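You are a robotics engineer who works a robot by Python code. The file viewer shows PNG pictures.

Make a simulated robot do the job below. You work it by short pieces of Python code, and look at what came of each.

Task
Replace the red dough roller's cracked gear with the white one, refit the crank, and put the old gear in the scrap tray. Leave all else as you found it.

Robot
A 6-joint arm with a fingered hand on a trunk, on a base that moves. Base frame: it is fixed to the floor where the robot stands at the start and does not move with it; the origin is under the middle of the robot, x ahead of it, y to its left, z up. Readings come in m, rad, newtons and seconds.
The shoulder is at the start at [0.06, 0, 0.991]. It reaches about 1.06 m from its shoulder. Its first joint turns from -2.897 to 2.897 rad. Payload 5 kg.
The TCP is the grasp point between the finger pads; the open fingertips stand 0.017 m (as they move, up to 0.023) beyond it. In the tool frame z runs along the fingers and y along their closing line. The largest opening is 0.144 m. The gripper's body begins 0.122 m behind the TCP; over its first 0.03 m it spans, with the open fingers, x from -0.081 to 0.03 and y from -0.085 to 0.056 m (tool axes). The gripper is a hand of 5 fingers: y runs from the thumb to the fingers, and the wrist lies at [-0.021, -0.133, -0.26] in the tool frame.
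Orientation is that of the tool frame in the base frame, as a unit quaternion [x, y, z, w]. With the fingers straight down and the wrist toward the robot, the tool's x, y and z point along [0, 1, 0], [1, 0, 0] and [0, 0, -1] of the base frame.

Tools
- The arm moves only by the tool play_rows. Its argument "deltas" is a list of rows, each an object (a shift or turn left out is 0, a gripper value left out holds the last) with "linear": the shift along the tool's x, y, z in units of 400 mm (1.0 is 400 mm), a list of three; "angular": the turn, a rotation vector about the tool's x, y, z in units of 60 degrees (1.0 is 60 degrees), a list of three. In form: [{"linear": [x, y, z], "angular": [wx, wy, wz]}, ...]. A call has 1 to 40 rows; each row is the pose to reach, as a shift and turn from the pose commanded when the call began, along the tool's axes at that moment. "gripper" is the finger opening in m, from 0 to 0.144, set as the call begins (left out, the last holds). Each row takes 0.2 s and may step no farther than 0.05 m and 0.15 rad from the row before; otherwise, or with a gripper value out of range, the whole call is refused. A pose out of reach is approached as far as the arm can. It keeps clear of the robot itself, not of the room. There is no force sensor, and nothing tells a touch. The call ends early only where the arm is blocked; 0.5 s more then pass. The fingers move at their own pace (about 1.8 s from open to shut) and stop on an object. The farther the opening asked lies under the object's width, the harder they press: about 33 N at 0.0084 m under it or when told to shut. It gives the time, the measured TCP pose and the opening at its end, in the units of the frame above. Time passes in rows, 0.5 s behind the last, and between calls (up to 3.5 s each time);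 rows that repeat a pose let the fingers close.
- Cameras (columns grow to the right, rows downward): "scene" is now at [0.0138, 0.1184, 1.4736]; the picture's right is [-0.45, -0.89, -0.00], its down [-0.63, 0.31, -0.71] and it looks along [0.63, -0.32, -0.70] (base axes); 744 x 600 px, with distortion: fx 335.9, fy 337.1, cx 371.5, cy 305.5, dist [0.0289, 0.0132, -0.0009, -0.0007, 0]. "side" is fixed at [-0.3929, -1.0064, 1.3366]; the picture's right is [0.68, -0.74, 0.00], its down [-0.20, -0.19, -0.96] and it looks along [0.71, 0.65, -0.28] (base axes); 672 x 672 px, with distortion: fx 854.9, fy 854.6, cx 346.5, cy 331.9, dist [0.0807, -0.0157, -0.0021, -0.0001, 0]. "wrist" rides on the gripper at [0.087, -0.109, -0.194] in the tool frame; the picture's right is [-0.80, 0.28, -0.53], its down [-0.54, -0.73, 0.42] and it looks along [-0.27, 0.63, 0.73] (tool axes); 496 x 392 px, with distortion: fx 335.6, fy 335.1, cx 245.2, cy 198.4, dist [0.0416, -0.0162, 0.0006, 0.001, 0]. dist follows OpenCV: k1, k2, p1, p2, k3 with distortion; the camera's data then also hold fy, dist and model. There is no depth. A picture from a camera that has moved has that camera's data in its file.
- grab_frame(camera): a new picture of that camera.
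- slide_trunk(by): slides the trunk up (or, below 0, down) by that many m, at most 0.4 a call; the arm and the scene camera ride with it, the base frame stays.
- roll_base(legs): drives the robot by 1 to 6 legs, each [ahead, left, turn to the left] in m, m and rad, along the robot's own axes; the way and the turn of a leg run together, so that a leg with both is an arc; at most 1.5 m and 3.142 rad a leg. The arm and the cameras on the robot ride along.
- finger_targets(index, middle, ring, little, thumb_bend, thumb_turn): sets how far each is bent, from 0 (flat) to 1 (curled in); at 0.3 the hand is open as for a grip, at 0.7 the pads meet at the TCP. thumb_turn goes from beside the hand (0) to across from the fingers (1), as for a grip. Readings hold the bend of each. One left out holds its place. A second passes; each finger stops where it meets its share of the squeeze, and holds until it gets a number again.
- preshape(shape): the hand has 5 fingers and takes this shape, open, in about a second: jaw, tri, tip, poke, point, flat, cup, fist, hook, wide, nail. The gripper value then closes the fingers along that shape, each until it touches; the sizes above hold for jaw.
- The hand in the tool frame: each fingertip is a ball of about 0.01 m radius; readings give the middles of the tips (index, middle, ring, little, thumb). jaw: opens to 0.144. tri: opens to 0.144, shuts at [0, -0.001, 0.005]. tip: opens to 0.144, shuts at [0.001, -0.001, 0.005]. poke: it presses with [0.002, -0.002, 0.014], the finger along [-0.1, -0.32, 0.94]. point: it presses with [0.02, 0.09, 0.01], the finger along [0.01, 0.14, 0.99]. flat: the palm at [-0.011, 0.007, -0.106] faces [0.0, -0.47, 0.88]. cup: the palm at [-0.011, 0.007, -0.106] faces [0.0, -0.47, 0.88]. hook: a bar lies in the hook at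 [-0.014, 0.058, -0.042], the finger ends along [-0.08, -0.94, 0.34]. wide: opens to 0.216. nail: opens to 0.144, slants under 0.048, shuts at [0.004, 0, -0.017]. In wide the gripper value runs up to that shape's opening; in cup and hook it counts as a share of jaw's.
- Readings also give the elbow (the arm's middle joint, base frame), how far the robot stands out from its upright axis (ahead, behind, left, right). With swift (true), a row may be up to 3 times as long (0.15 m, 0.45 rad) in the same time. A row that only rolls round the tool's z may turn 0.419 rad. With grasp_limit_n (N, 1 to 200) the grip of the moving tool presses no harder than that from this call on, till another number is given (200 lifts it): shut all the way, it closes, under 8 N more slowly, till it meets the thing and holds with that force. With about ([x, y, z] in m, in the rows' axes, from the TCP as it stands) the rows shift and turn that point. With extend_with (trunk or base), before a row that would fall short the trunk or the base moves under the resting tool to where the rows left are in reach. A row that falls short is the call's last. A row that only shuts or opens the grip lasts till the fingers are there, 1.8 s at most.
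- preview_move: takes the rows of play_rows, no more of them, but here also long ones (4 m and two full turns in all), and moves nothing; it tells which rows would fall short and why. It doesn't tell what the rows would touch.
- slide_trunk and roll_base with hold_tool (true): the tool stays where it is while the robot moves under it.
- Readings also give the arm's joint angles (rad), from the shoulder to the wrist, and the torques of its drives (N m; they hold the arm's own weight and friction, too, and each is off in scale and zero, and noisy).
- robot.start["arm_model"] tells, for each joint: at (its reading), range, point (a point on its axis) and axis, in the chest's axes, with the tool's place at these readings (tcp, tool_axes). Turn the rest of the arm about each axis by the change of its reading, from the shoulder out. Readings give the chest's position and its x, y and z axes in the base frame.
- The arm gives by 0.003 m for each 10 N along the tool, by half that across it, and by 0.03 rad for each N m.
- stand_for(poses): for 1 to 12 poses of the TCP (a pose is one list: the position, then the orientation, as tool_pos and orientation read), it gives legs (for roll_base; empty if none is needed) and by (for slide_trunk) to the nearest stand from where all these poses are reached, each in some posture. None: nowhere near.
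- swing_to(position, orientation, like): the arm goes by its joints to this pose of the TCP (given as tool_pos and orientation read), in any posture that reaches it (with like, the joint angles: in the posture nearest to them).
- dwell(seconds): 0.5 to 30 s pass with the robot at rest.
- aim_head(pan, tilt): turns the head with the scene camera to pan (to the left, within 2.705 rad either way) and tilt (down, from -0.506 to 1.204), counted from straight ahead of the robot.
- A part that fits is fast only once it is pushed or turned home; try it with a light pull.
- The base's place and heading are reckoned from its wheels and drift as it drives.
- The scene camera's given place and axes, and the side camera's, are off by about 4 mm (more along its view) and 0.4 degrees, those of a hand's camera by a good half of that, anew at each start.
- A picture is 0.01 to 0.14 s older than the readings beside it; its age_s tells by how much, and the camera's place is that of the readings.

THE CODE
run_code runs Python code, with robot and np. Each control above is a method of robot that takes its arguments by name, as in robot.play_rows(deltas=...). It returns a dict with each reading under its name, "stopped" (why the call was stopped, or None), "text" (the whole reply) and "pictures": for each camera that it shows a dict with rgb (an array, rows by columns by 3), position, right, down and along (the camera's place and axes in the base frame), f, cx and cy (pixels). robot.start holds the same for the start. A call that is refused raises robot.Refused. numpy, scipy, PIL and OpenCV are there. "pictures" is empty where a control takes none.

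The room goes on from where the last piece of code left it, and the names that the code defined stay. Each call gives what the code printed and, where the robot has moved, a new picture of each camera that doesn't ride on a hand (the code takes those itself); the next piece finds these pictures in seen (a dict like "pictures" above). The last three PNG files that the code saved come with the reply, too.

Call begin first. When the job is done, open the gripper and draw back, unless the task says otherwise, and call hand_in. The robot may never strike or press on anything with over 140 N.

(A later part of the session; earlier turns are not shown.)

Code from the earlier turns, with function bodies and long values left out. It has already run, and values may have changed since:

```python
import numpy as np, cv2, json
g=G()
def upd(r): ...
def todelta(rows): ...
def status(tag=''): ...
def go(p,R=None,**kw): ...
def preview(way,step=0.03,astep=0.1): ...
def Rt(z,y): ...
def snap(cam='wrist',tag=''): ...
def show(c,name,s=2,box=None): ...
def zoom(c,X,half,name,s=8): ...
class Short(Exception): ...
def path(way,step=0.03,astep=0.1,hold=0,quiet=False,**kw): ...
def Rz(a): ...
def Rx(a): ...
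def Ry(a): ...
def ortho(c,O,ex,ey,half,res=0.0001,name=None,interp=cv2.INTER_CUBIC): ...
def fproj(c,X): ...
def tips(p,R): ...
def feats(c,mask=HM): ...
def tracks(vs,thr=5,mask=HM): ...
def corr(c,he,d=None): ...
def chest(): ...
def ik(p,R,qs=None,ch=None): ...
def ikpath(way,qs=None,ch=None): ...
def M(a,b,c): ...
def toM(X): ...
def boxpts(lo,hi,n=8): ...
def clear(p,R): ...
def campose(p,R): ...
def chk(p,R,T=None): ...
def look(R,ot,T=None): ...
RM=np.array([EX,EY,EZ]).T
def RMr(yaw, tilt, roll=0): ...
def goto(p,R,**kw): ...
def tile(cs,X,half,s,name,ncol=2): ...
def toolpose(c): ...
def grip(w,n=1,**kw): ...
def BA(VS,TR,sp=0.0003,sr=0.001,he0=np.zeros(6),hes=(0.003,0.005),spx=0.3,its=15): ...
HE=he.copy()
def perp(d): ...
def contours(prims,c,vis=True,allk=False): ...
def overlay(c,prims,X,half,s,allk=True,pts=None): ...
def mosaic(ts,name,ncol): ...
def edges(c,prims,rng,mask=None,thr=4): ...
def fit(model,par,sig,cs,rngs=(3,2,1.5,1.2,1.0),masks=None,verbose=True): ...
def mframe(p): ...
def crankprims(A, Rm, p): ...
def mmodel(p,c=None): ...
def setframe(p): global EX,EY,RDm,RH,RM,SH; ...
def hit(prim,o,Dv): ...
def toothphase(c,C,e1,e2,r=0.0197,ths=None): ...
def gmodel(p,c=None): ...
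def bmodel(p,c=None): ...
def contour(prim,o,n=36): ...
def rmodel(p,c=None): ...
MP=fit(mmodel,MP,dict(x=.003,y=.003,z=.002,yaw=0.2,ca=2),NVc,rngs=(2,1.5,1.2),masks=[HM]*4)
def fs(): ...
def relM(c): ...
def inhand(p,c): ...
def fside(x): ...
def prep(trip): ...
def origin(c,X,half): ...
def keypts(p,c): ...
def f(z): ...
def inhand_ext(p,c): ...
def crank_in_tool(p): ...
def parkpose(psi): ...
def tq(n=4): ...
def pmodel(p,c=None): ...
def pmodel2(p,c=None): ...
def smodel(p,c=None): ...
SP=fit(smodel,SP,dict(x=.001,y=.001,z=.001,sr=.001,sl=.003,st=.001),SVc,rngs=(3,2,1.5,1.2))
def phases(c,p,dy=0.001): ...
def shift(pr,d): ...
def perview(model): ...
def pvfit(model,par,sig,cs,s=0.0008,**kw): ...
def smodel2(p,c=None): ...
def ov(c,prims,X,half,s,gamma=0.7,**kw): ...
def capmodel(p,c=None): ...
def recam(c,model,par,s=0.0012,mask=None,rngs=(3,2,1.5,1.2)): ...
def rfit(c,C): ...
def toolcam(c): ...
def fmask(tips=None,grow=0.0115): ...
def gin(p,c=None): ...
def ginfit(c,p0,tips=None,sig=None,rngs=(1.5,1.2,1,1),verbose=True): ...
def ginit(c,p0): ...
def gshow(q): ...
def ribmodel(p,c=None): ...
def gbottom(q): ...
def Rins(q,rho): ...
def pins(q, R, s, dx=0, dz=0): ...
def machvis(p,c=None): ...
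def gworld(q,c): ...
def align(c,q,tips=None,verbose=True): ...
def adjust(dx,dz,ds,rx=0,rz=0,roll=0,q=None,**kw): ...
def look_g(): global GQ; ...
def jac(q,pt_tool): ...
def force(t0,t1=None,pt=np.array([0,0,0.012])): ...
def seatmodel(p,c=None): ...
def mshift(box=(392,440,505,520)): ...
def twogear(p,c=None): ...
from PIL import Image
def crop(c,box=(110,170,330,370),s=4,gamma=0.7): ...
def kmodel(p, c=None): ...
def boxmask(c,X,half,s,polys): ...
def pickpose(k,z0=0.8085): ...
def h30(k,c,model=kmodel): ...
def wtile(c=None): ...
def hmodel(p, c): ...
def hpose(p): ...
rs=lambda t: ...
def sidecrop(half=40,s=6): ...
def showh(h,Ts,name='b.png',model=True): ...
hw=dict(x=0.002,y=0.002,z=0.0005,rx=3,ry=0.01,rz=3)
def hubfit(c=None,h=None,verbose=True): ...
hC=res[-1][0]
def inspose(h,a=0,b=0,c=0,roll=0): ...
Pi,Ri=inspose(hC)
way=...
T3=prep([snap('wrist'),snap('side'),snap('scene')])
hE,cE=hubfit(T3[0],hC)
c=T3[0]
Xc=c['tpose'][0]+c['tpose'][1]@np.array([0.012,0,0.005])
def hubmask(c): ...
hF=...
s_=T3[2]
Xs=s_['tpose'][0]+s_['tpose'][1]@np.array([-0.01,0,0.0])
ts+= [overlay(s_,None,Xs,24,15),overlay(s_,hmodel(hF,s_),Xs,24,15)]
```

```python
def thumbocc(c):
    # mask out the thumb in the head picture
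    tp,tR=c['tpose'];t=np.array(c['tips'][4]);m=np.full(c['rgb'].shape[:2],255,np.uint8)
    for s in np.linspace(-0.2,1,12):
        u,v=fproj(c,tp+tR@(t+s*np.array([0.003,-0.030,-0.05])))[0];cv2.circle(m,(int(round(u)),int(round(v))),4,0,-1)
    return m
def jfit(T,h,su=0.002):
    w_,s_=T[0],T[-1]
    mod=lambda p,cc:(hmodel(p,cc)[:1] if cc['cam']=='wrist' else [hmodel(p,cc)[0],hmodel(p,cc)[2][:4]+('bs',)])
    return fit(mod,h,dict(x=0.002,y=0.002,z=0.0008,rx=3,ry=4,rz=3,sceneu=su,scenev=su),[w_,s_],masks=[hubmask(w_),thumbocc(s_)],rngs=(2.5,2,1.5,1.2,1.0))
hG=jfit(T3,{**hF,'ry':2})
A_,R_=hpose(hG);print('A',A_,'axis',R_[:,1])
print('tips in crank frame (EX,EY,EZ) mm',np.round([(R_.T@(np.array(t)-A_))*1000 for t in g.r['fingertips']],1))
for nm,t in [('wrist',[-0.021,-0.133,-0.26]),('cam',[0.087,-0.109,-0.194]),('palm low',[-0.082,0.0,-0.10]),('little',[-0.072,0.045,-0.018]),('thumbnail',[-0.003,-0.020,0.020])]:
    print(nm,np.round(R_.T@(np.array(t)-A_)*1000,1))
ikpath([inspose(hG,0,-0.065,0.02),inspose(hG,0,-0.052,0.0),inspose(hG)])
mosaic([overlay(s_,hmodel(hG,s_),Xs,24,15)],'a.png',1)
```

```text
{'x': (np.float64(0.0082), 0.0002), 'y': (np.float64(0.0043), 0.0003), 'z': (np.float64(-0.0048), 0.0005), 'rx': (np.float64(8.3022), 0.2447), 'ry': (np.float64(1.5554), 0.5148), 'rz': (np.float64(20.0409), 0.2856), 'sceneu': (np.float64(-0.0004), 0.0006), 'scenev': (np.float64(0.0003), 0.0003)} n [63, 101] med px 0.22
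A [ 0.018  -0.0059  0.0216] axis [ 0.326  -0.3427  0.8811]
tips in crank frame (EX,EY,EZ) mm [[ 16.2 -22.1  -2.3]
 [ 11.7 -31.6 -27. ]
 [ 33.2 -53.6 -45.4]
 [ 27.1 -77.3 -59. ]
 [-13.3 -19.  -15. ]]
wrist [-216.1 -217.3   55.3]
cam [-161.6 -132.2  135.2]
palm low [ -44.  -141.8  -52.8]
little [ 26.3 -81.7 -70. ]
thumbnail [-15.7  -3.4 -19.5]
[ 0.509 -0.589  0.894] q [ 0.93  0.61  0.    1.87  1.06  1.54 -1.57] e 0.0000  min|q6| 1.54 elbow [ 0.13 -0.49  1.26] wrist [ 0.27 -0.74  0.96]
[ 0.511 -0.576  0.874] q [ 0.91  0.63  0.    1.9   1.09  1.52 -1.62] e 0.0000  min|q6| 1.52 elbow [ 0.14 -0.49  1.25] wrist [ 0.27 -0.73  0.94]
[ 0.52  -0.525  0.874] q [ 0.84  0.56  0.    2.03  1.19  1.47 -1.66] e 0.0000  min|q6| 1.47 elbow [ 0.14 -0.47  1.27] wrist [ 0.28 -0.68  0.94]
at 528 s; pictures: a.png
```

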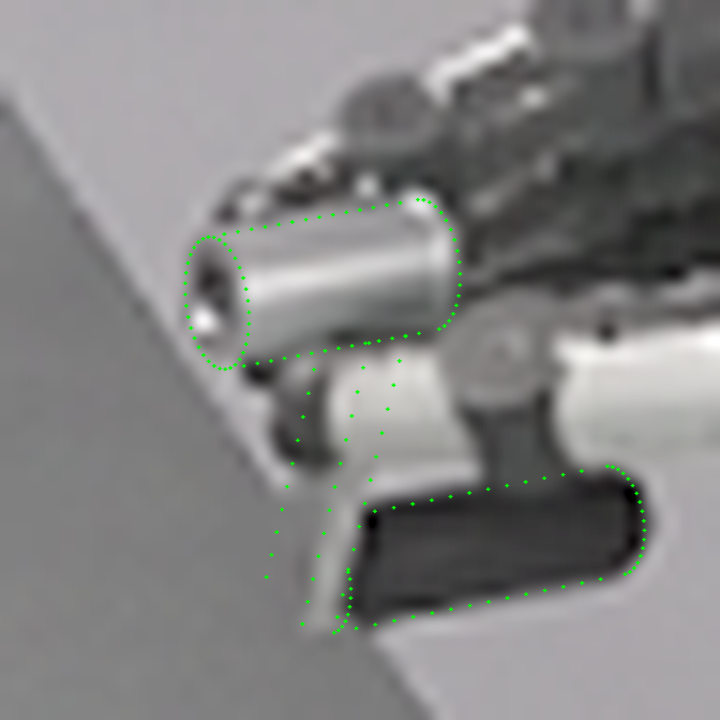

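```python
path([inspose(hG,0,-0.066,0.018),inspose(hG,0,-0.058,0.0),inspose(hG,0,-0.052,0.0)],step=0.006,astep=0.03,hold=2);fs()
def shaftm(p,c=None):
    A,Rm=mframe(p);ex,ey,ez=Rm.T;U=A+ez*p['cd']+ex*p['cx']
    return [('cyl',A,A-ey*(p['sl']-0.003),p['sr'],'s'),('cyl',A-ey*(p['sl']-0.003),A-ey*p['sl'],p['st'],'b'),('cyl',U,U-ey*p['cl'],p['cr'],'bs')]
def measure(h,name='a.png',show=True):
    T=prep([snap('wrist'),snap('scene')]);h=jfit(T,h);w_,s_=T
    q=fit(shaftm,SP,dict(x=0.0012,y=0.0012,z=0.0012),[w_],rngs=(3,2,1.5,1.2),verbose=False);d=np.array([q[k]-SP[k] for k in 'xyz'])
    tp,tR=w_['tpose'];A_,R_=hpose(h);Aw=tp+tR@A_
    print('shaft seen shifted by (M, mm)',np.round(RM.T@d*1000,1))
    print('hub end in M (mm): by readings',np.round(toM(Aw)*1000,1),' rel. to seen shaft',np.round(toM(Aw-d)*1000,1),' axis err deg (EX,EZ)',np.round(np.degrees((RM.T@tR@R_[:,1])[[0,2]]),1),'roll',round(np.degrees((RM.T@tR@R_[:,2])[0]),1))
    if show:
        w_['gamma']=s_['gamma']=0.75;Xc=Aw+0.002*RM[:,1];ax=np.array([M(0,b,0)+d for b in np.arange(-0.09,0,0.003)])
        mosaic([overlay(w_,None,Xc,72,5),overlay(w_,hmodel(h,w_)[:1]+shaftm(q),Xc,72,5,pts=ax),overlay(s_,None,Xc,36,10),overlay(s_,hmodel(h,s_)+shaftm(SP),Xc,36,10)],name,2)
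    return h,T,d
hH,T4,d4=measure(hG)
```

```text
t 530.7 p [ 0.5112 -0.5744  0.8756] err mm [-0.1  1.8  1.6] rot deg [ 0.3  -0.02  0.13] gap 0.0173 stopped None
gap 0.0173 fingers [0.64, 0.66, 0.53, 0.53, 0.72, 1.0] [[0.0101, 0.0168, 0.0083], [-0.0166, 0.0152, 0.0068], [-0.0391, 0.0424, 0.0007], [-0.0602, 0.0445, -0.0176], [-0.0036, -0.0123, 0.0056]]
{'x': (np.float64(0.008), 0.0002), 'y': (np.float64(0.0047), 0.0003), 'z': (np.float64(-0.0047), 0.0005), 'rx': (np.float64(9.2401), 0.3007), 'ry': (np.float64(2.241), 0.5686), 'rz': (np.float64(20.339), 0.2885), 'sceneu': (np.float64(-0.0005), 0.0005), 'scenev': (np.float64(-0.0017), 0.0003)} n [60, 76] med px 0.12
shaft seen shifted by (M, mm) [-0.7  0.4 -0.1]
hub end in M (mm): by readings [ -0.8 -52.2   0.5]  rel. to seen shaft [ -0.1 -52.6   0.6]  axis err deg (EX,EZ) [-0.5  1.4] roll 0.4
at 531 s; pictures: scene, side, a.png
```

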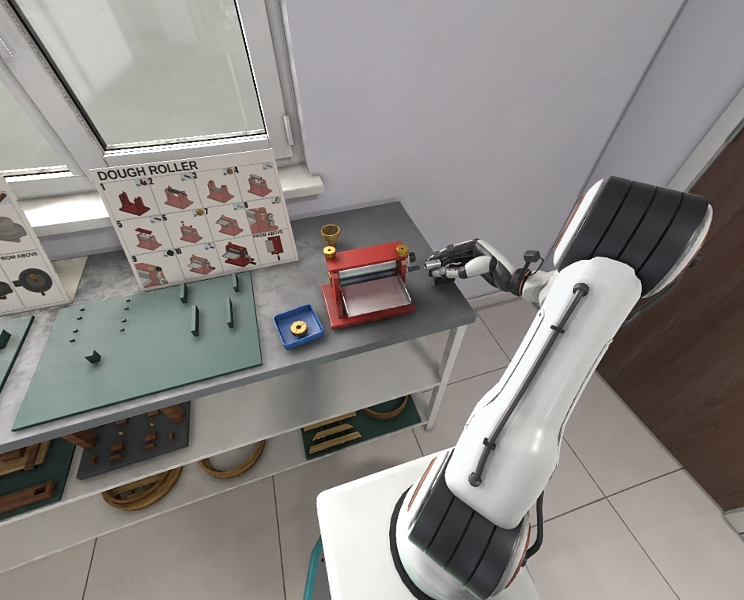

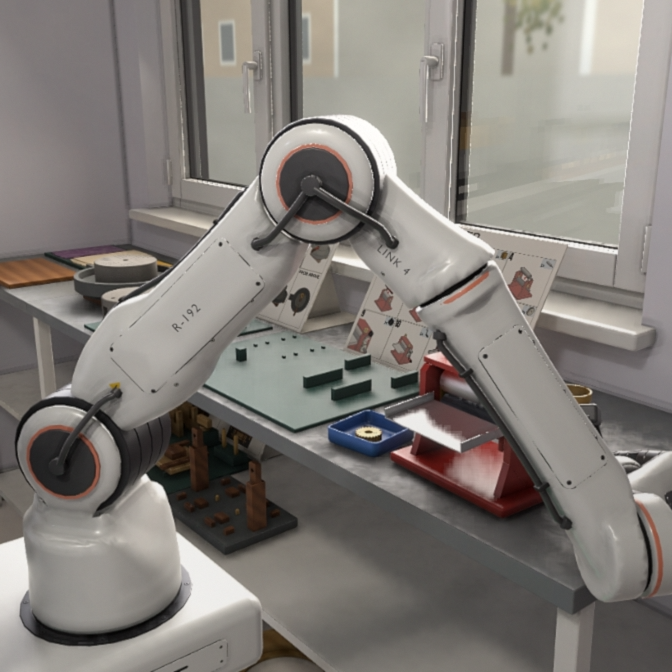

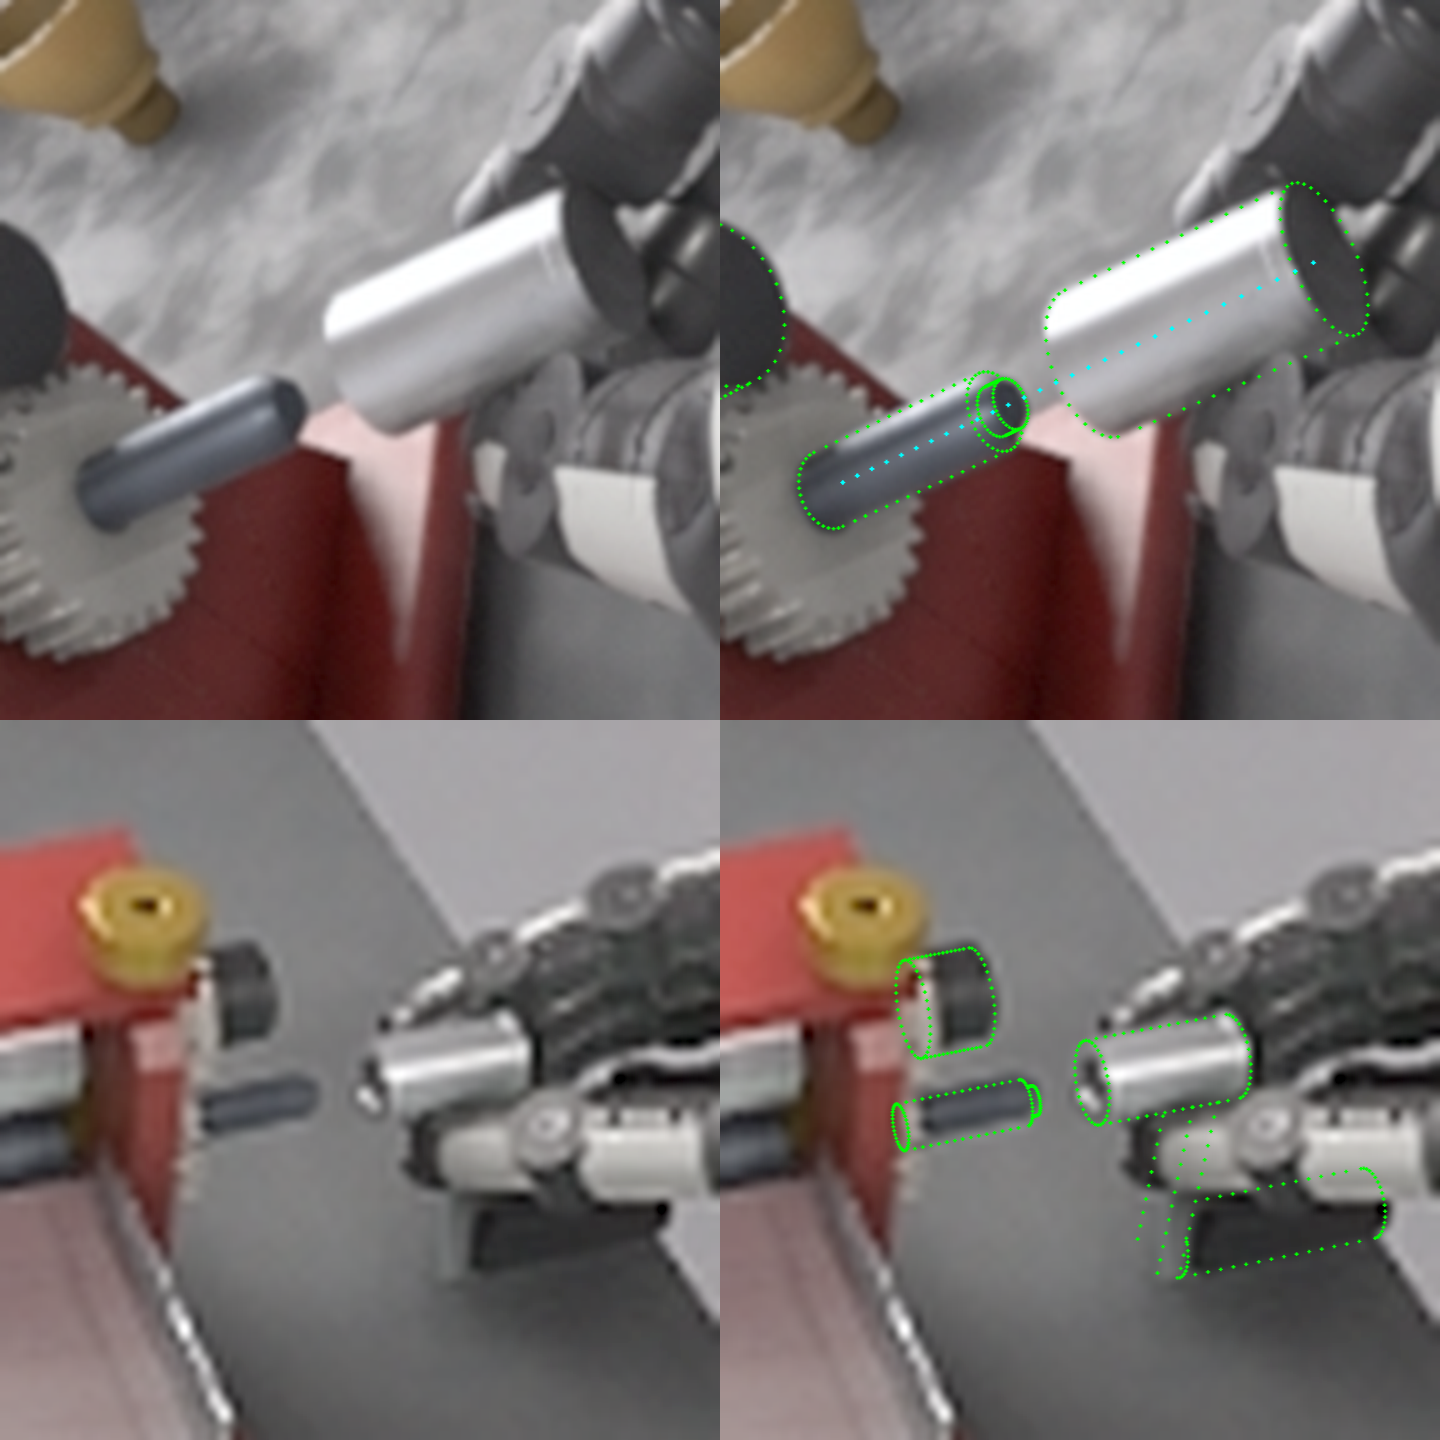

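```python
def ins(b,a=0.0,c=-0.0003,h=None,hold=1,step=0.003):
    go(*inspose(hH if h is None else h,a,b,c),step=step,hold=hold,quiet=True)
    A_,R_=hpose(hH);return np.round(toM(g.p+g.R@A_)*1000,1)
print(ins(-0.046));print(ins(-0.042));TF=np.array(g.r['joint torques'])
print(ins(-0.040),force(TF));TF=(TF+np.array(g.r['joint torques']))/2
tiles=[]
for b in (-0.038,-0.036,-0.034,-0.032,-0.030):
    e=ins(b);F=force(TF);print(b,e,F,g.r['finger_gap']);tiles.append(crop(snap('wrist'),box=(130,200,290,340),s=3,gamma=0.8))
    if F[1]<-3.5 or np.hypot(F[0],F[2])>5: print('stop');break
mosaic(tiles,'a.png',3)
```

```text
[  0.1 -45.5   2.1]
[ -0.2 -40.1  -0.2]
[ -0.9 -39.   -0.3] [-0.  -0.3  0. ]
-0.038 [ -0.1 -37.6  -0.4] [ 0.4 -0.1 -0.2] 0.0173
-0.036 [  0.1 -35.7   0.9] [ 0.4 -0.6 -0.3] 0.0173
-0.034 [  0.2 -33.    0.5] [ 0.6 -0.3  0.4] 0.0173
-0.032 [ -1.  -32.1   1.1] [ 0.3 -0.4  0.5] 0.0173
-0.03 [  0.2 -27.9   2.1] [ 0.2 -0.1  0.2] 0.0173
at 536 s; pictures: scene, side, a.png
```

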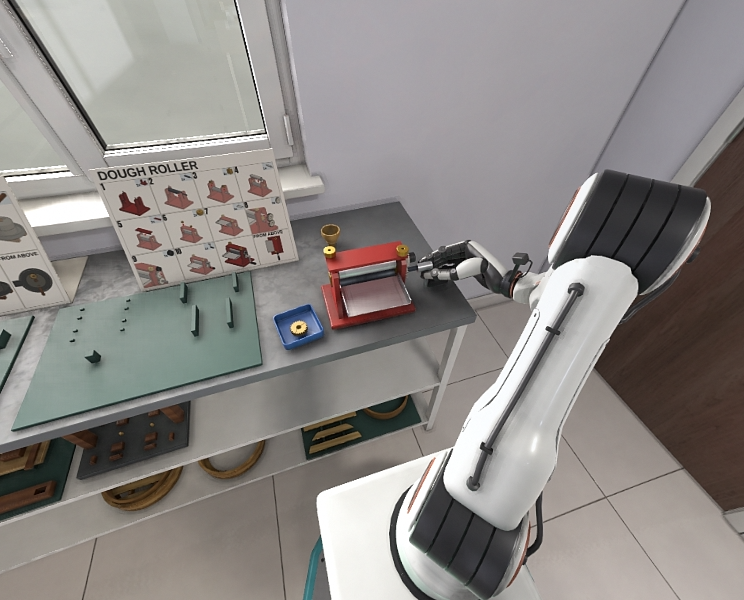

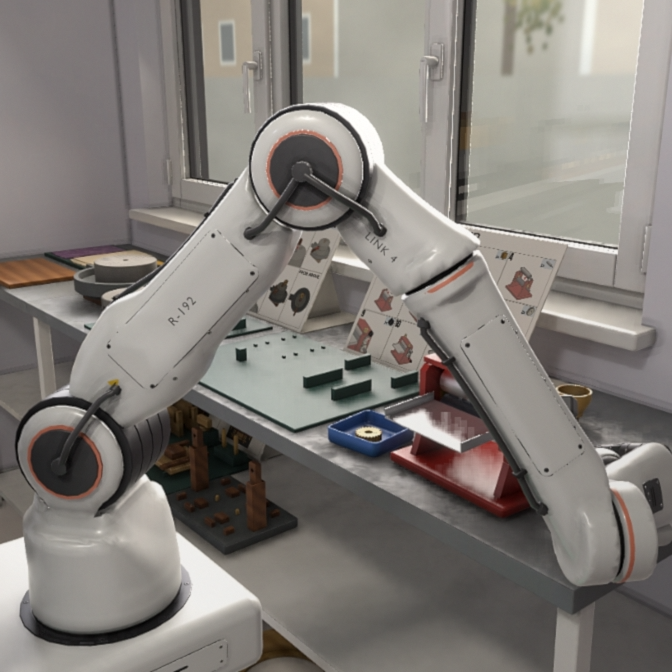

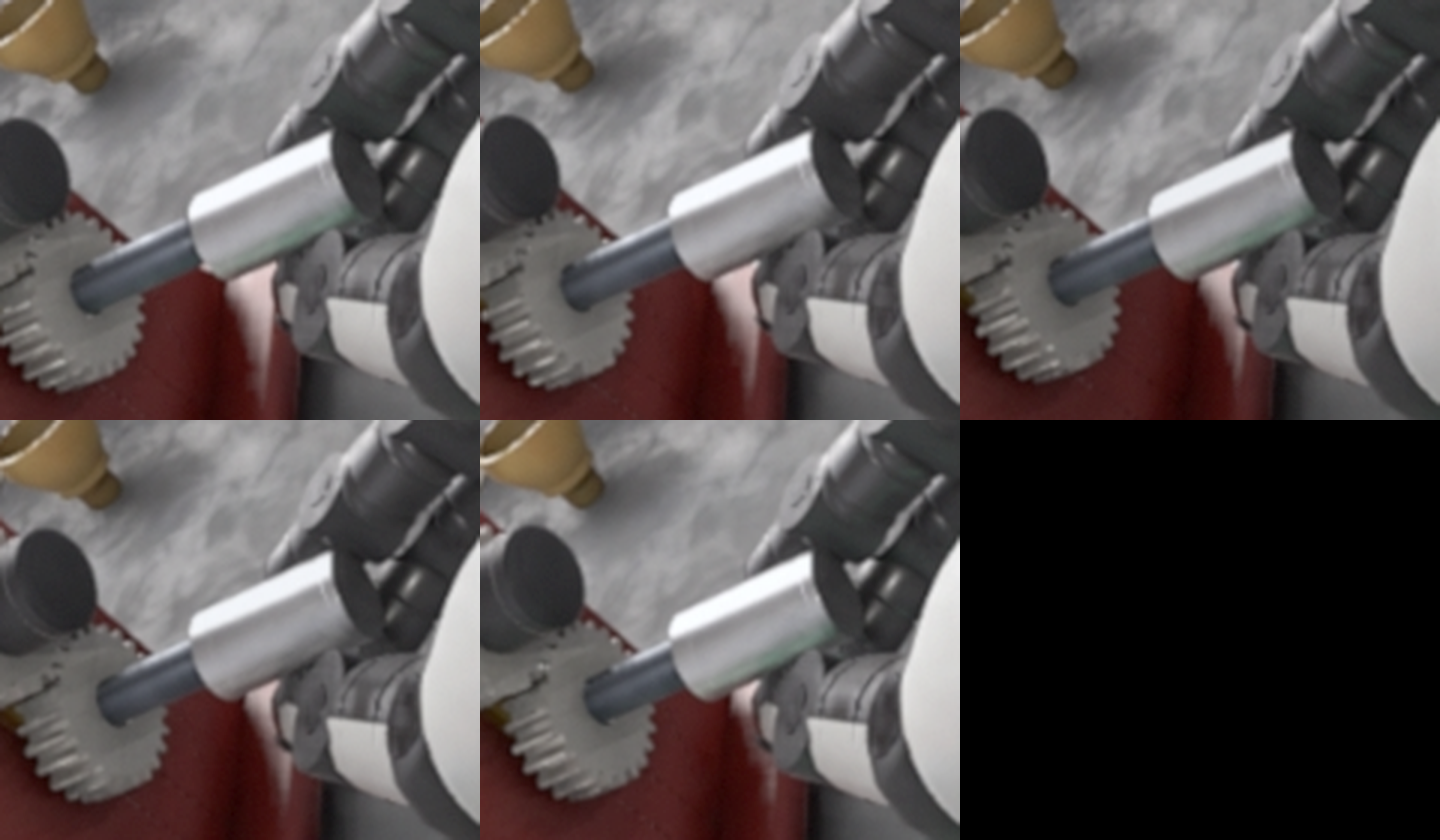

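```python
tiles=[]
for b in (-0.027,-0.024,-0.021,-0.018,-0.015,-0.012,-0.009,-0.006):
    e=ins(b);F=force(TF);print(b,e,F,g.r['finger_gap']);tiles.append(crop(snap('wrist'),box=(130,200,290,340),s=3,gamma=0.8))
    if F[1]<-4 or np.hypot(F[0],F[2])>5: print('stop');break
mosaic(tiles,'a.png',3);fs()
```

```text
-0.027 [ -0.3 -25.9   0.4] [-0.  -0.4  0.4] 0.0172
-0.024 [  0.4 -23.9   0.9] [ 1.1 -0.2 -0.1] 0.0172
-0.021 [ -0.2 -19.3   0.7] [ 1.6 -0.1 -0. ] 0.0172
-0.018 [ -0.7 -17.    1.2] [ 1.8 -0.5  0.4] 0.0171
-0.015 [ -0.6 -13.8   0.7] [ 1.9 -0.5 -0.3] 0.0171
-0.012 [  0.9 -12.5   1.5] [ 0.7 -1.1 -1.1] 0.0172
-0.009 [-0.6 -8.1  2. ] [ 1.3 -0.8 -1. ] 0.0171
-0.006 [-1.  -4.9  1.4] [-0.  -1.1  0.2] 0.0171
gap 0.0171 fingers [0.64, 0.66, 0.53, 0.53, 0.72, 1.0] [[0.0101, 0.0168, 0.0083], [-0.0166, 0.0152, 0.0068], [-0.0391, 0.0424, 0.0007], [-0.0602, 0.0445, -0.0176], [-0.0049, -0.0124, 0.0053]]
at 541 s; pictures: scene, side, a.png
```

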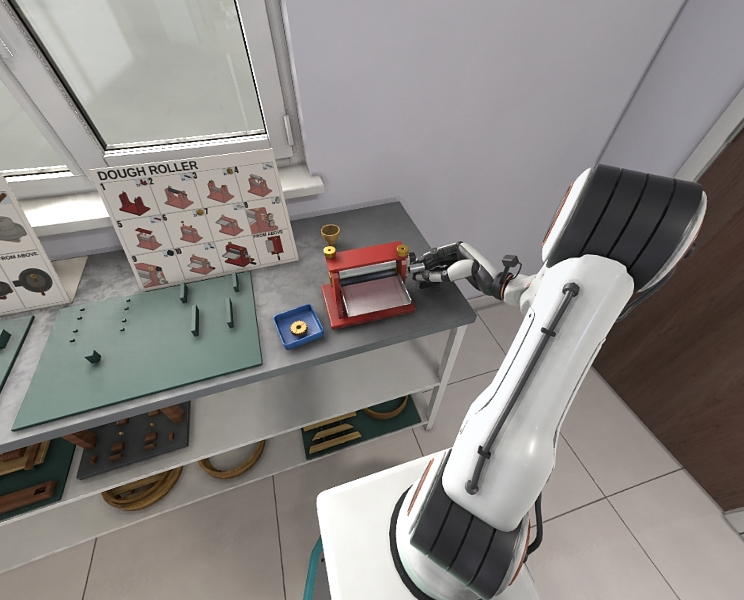

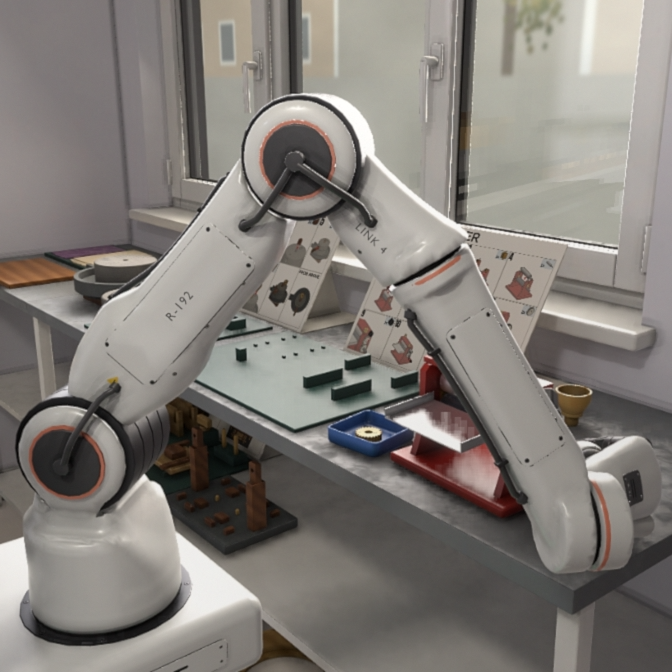

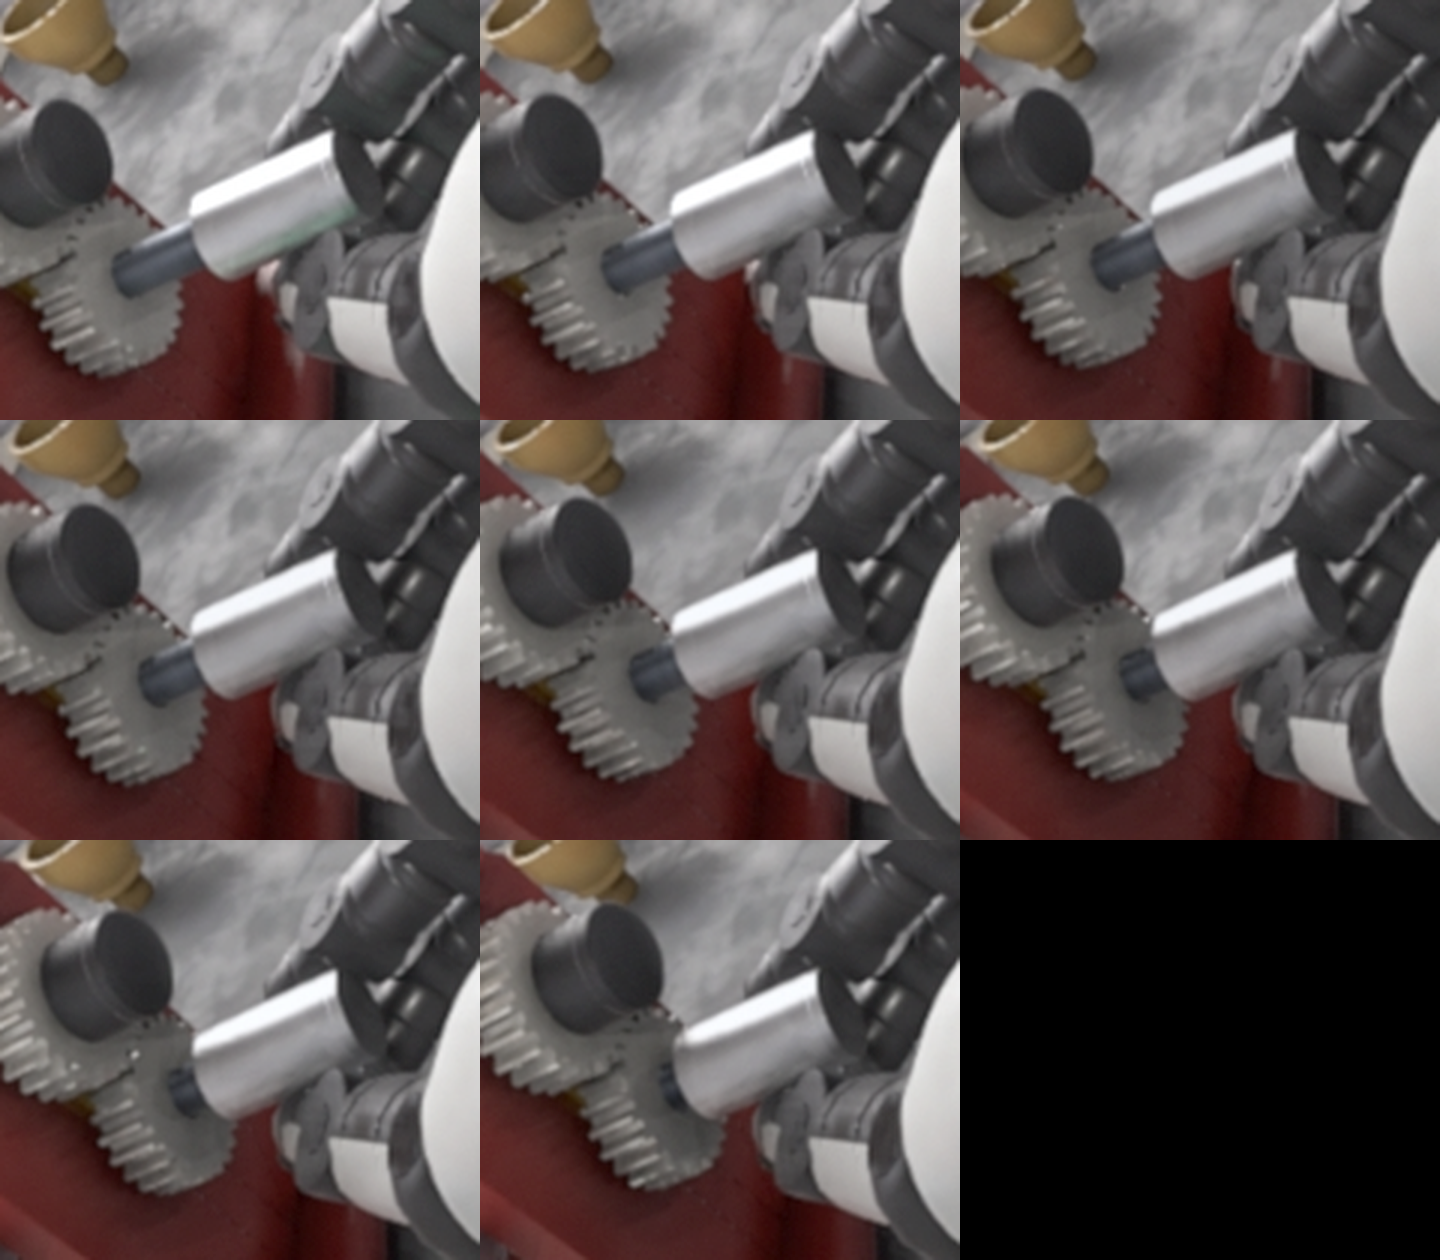

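```python
tiles=[];PU=[]
for b in (-0.0045,-0.003,-0.0015,0.0,0.0015,0.003,0.0045,0.006):
    e=ins(b,hold=2);F=force(TF);c=snap('wrist');PU.append((b,c));print(b,e,F,g.r['finger_gap'],g.r['fingertips'][0],g.r['fingertips'][4]);tiles.append(crop(c,box=(150,210,278,322),s=4,gamma=0.8))
    if F[1]<-9 or np.hypot(F[0],F[2])>6: print('stop');break
mosaic(tiles,'a.png',3);fs()
```

```text
-0.0045 [-0.5 -5.4  1.4] [ 0.4 -2.   0.6] 0.0169 [0.0101, 0.0168, 0.0083] [-0.0049, -0.0124, 0.0053]
-0.003 [-0.  -2.5  1.7] [ 0.1 -2.   0.3] 0.0169 [0.0102, 0.0154, 0.0075] [-0.0049, -0.0124, 0.0053]
-0.0015 [-0.8 -2.2  0.1] [ 0.5 -1.5  0.2] 0.0169 [0.0102, 0.0154, 0.0075] [-0.0049, -0.0124, 0.0053]
0.0 [0.  0.2 1.3] [-1.1 -2.9  0.6] 0.0169 [0.0102, 0.0154, 0.0075] [-0.0049, -0.0124, 0.0053]
0.0015 [-0.5  1.5  1.9] [ 1.7 -1.8 -0.2] 0.0169 [0.0102, 0.0154, 0.0075] [-0.0049, -0.0124, 0.0053]
0.003 [-0.7  1.7  2.1] [ 2.5 -4.8 -0.5] 0.0167 [0.0102, 0.017, 0.0086] [-0.0049, -0.0124, 0.0053]
0.0045 [0.1 1.5 1.5] [ 2.2 -5.8 -0.8] 0.0167 [0.01, 0.0159, 0.008] [-0.0048, -0.0111, 0.0042]
0.006 [0.1 2.  1.5] [ 2.  -6.6 -0.7] 0.0167 [0.01, 0.0159, 0.008] [-0.0048, -0.0111, 0.0042]
gap 0.0167 fingers [0.64, 0.66, 0.53, 0.53, 0.72, 1.0] [[0.01, 0.0159, 0.008], [-0.0166, 0.0152, 0.0068], [-0.0391, 0.0424, 0.0007], [-0.0602, 0.0445, -0.0176], [-0.0048, -0.0111, 0.0042]]
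at 546 s; pictures: scene, side, a.png
```

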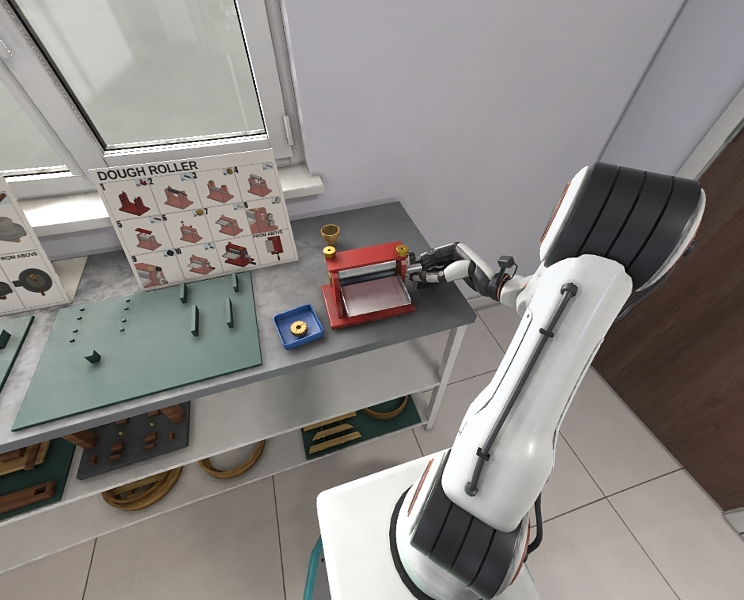

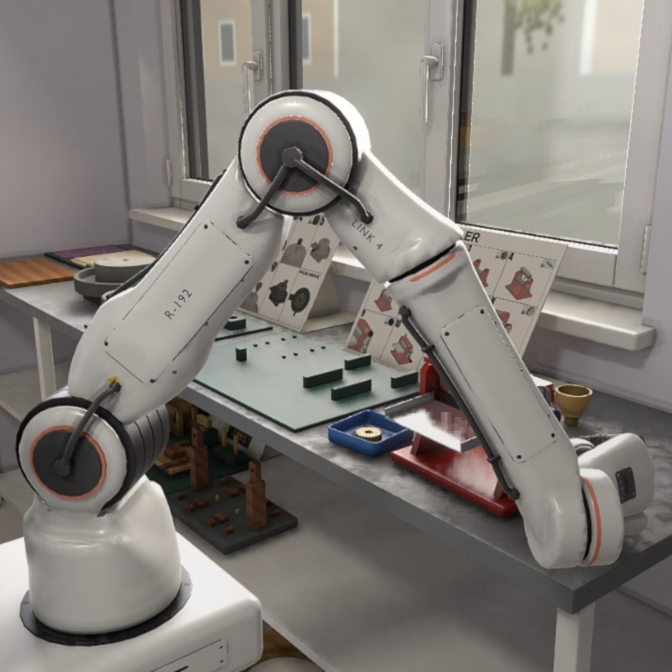

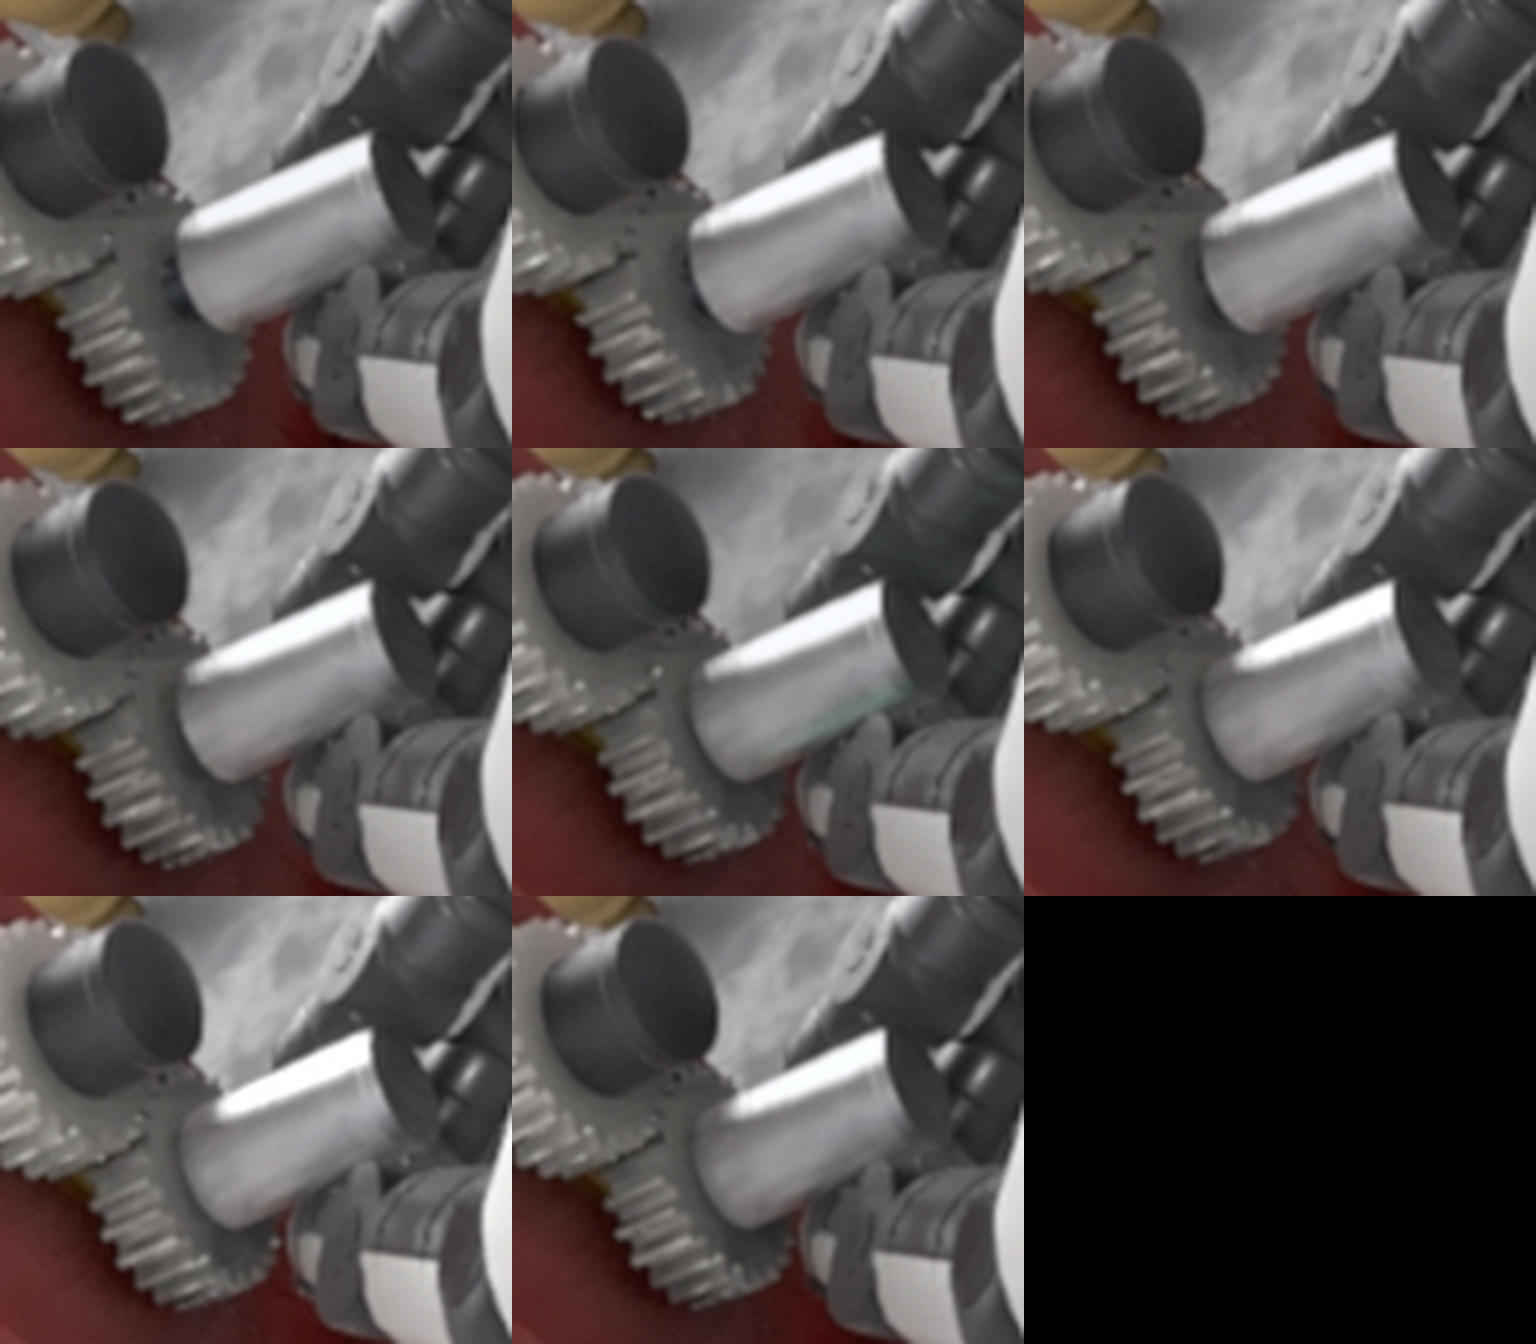

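```python
def seat(c,h=None,verbose=False):
    # hub's closed end relative to the cap, both from the same wrist picture; hub held coaxial with the shaft
    cc=corr(c,HE)
    q=fit(capmodel,SP,dict(x=0.001,y=0.001,z=0.001),[cc],rngs=(3,2,1.5,1.2),verbose=False);d=np.array([q[k]-SP[k] for k in 'xyz'])
    hm=lambda p,c_=None:[('cyl',M(p['a'],p['b'],p['a'])+d,M(p['a2'],p['b']-MP['hl'],p['a2'])+d,MP['hr'],'bs')]
    cc2=dict(cc);cc2.pop('f32',None)
    tp,tR=toolpose(c);b0=toM(tp+tR@hpose(hH)[0]-d)[1] if h is None else h
    r=fit(hm,dict(a=0,a2=0,b=b0),dict(a=0.001,a2=0.001,b=0.003),[cc2],masks=[hubmask(c) if h is None else None],rngs=(2.5,2,1.5,1.2),verbose=False)
    return {k:round(v*1000,2) for k,v in r.items()},hm(r)+capmodel(q)
for b,c in PU: print(b,seat(c)[0])
tiles=[]
for b in (0.008,0.010,0.012):
    e=ins(b,hold=3);F=force(TF);c=snap('wrist');PU.append((b,c));print(b,e,F,g.r['finger_gap'],seat(c)[0]);tiles.append(crop(c,box=(150,210,278,322),s=4,gamma=0.8))
    if F[1]<-13 or np.hypot(F[0],F[2])>7: print('stop');break
cc=corr(c,HE);cc['gamma']=0.8
tiles.append(overlay(cc,seat(c)[1],M(0,-0.015,0.008),64,4)[:448])
mosaic(tiles,'a.png',2);fs()
```

```text
-0.0045 {'a': -0.04, 'a2': -0.27, 'b': -6.95}
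-0.003 {'a': 0.04, 'a2': -0.2, 'b': -5.42}
-0.0015 {'a': 0.06, 'a2': -0.21, 'b': -4.54}
0.0 {'a': -0.05, 'a2': -0.25, 'b': -2.86}
0.0015 {'a': -0.25, 'a2': -0.36, 'b': -0.43}
0.003 {'a': -0.16, 'a2': -0.22, 'b': -0.25}
0.0045 {'a': -0.16, 'a2': -0.26, 'b': -0.02}
0.006 {'a': -0.25, 'a2': -0.35, 'b': 0.39}
0.008 [0.4 5.5 2.2] [ 1.7 -7.  -0.6] 0.0162 {'a': -0.36, 'a2': -0.24, 'b': 4.35}
0.01 [-0.3  9.6  2. ] [ 3.3 -4.7 -1.2] 0.0151 {'a': -0.39, 'a2': -0.29, 'b': 8.89}
0.012 [-0.4 10.5  2.1] [ 4.3 -2.1 -1.3] 0.0139 {'a': -0.42, 'a2': -0.29, 'b': 12.98}
gap 0.0139 fingers [0.64, 0.68, 0.53, 0.53, 0.74, 1.0] [[0.01, 0.0159, 0.008], [-0.0155, 0.0137, 0.006], [-0.0391, 0.0424, 0.0007], [-0.0602, 0.0445, -0.0176], [-0.0075, -0.0058, 0.004]]
at 549 s; pictures: scene, side, a.png
```

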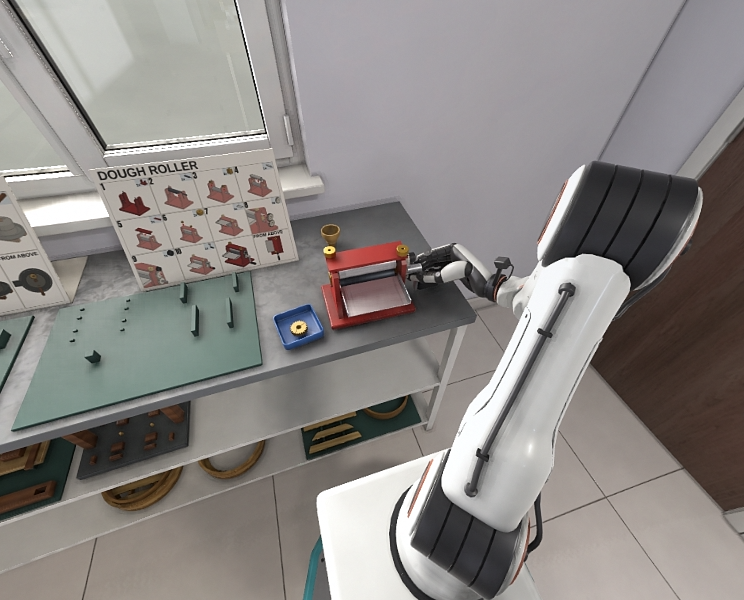

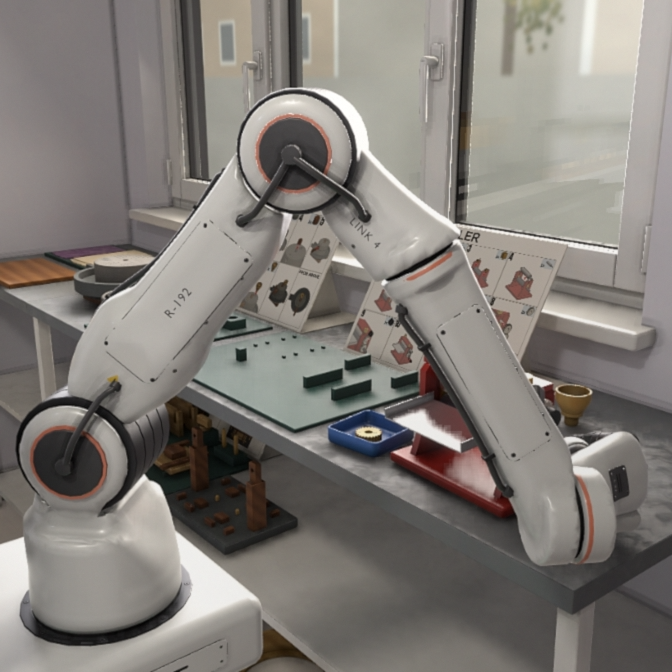

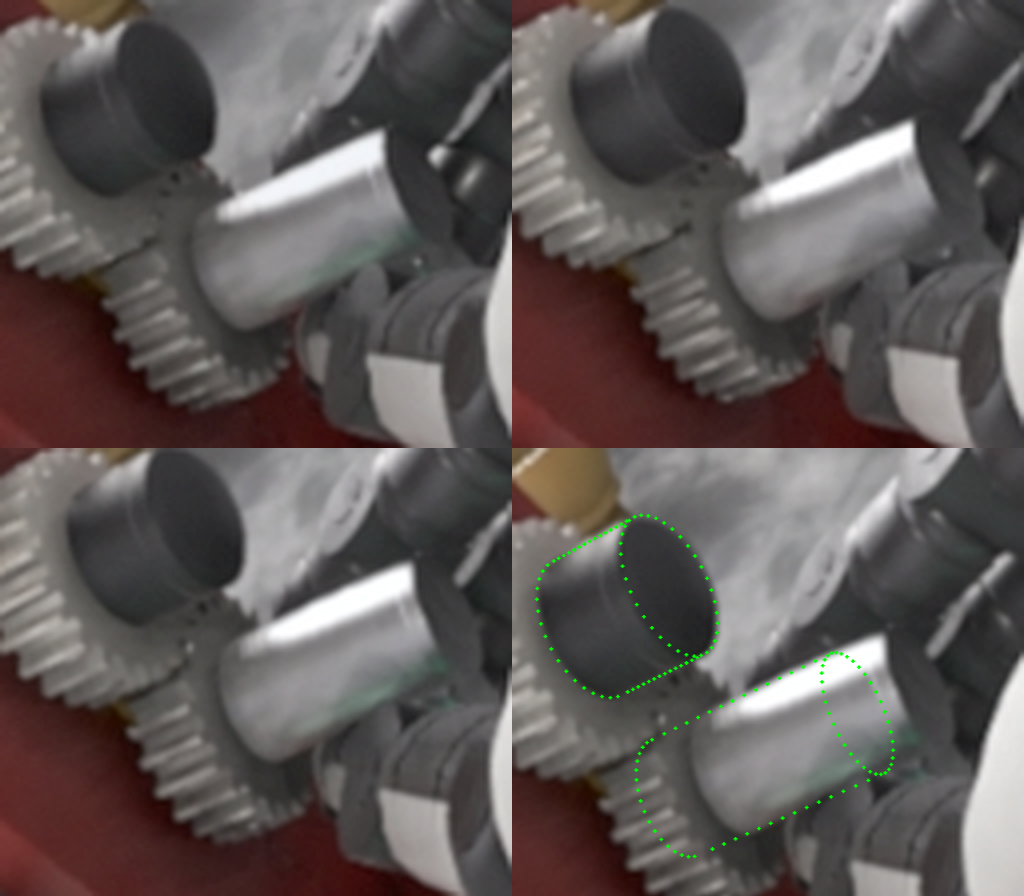

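```python
for b,c in PU[-6:]: print(b,seat(c,h=0.0)[0])
tiles=[];PL=[]
for b in (0.0105,0.009,0.0075,0.006,0.0045,0.003,0.0015,0.0,-0.0015):
    e=ins(b,hold=2);F=force(TF);c=snap('wrist');PL.append((b,c));s=seat(c,h=0.0)[0];print(b,e,F,g.r['finger_gap'],s);tiles.append(crop(c,box=(150,210,278,322),s=4,gamma=0.8))
    if F[1]>3.5 or s['b']<-2.2: print('stop');break
mosaic(tiles,'a.png',3);fs()
```

```text
0.003 {'a': -0.14, 'a2': -0.22, 'b': -0.25}
0.0045 {'a': -0.13, 'a2': -0.27, 'b': -0.02}
0.006 {'a': -0.26, 'a2': -0.35, 'b': 0.39}
0.008 {'a': -0.26, 'a2': -0.34, 'b': 0.45}
0.01 {'a': -0.28, 'a2': -0.48, 'b': 0.48}
0.012 {'a': -0.22, 'a2': -0.56, 'b': 0.74}
0.0105 [-0.4 10.2  1.8] [ 2.5  0.4 -0. ] 0.0138 {'a': -0.27, 'a2': -0.42, 'b': 0.54}
0.009 [-0.7 10.9  1.2] [1.6 2.6 0.7] 0.0141 {'a': -0.16, 'a2': -0.33, 'b': 0.66}
0.0075 [-0.8 10.8  1.2] [-0.4  2.6 -0.5] 0.0142 {'a': -0.14, 'a2': -0.47, 'b': 0.57}
0.006 [-0.4  8.5  1. ] [1.2 4.9 0.6] 0.0141 {'a': -0.19, 'a2': -0.52, 'b': -0.04}
stop
gap 0.0141 fingers [0.64, 0.68, 0.53, 0.53, 0.74, 1.0] [[0.01, 0.0159, 0.008], [-0.0145, 0.012, 0.0055], [-0.0391, 0.0424, 0.0007], [-0.0602, 0.0445, -0.0176], [-0.007, -0.0067, 0.0035]]
at 552 s; pictures: scene, side, a.png
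```

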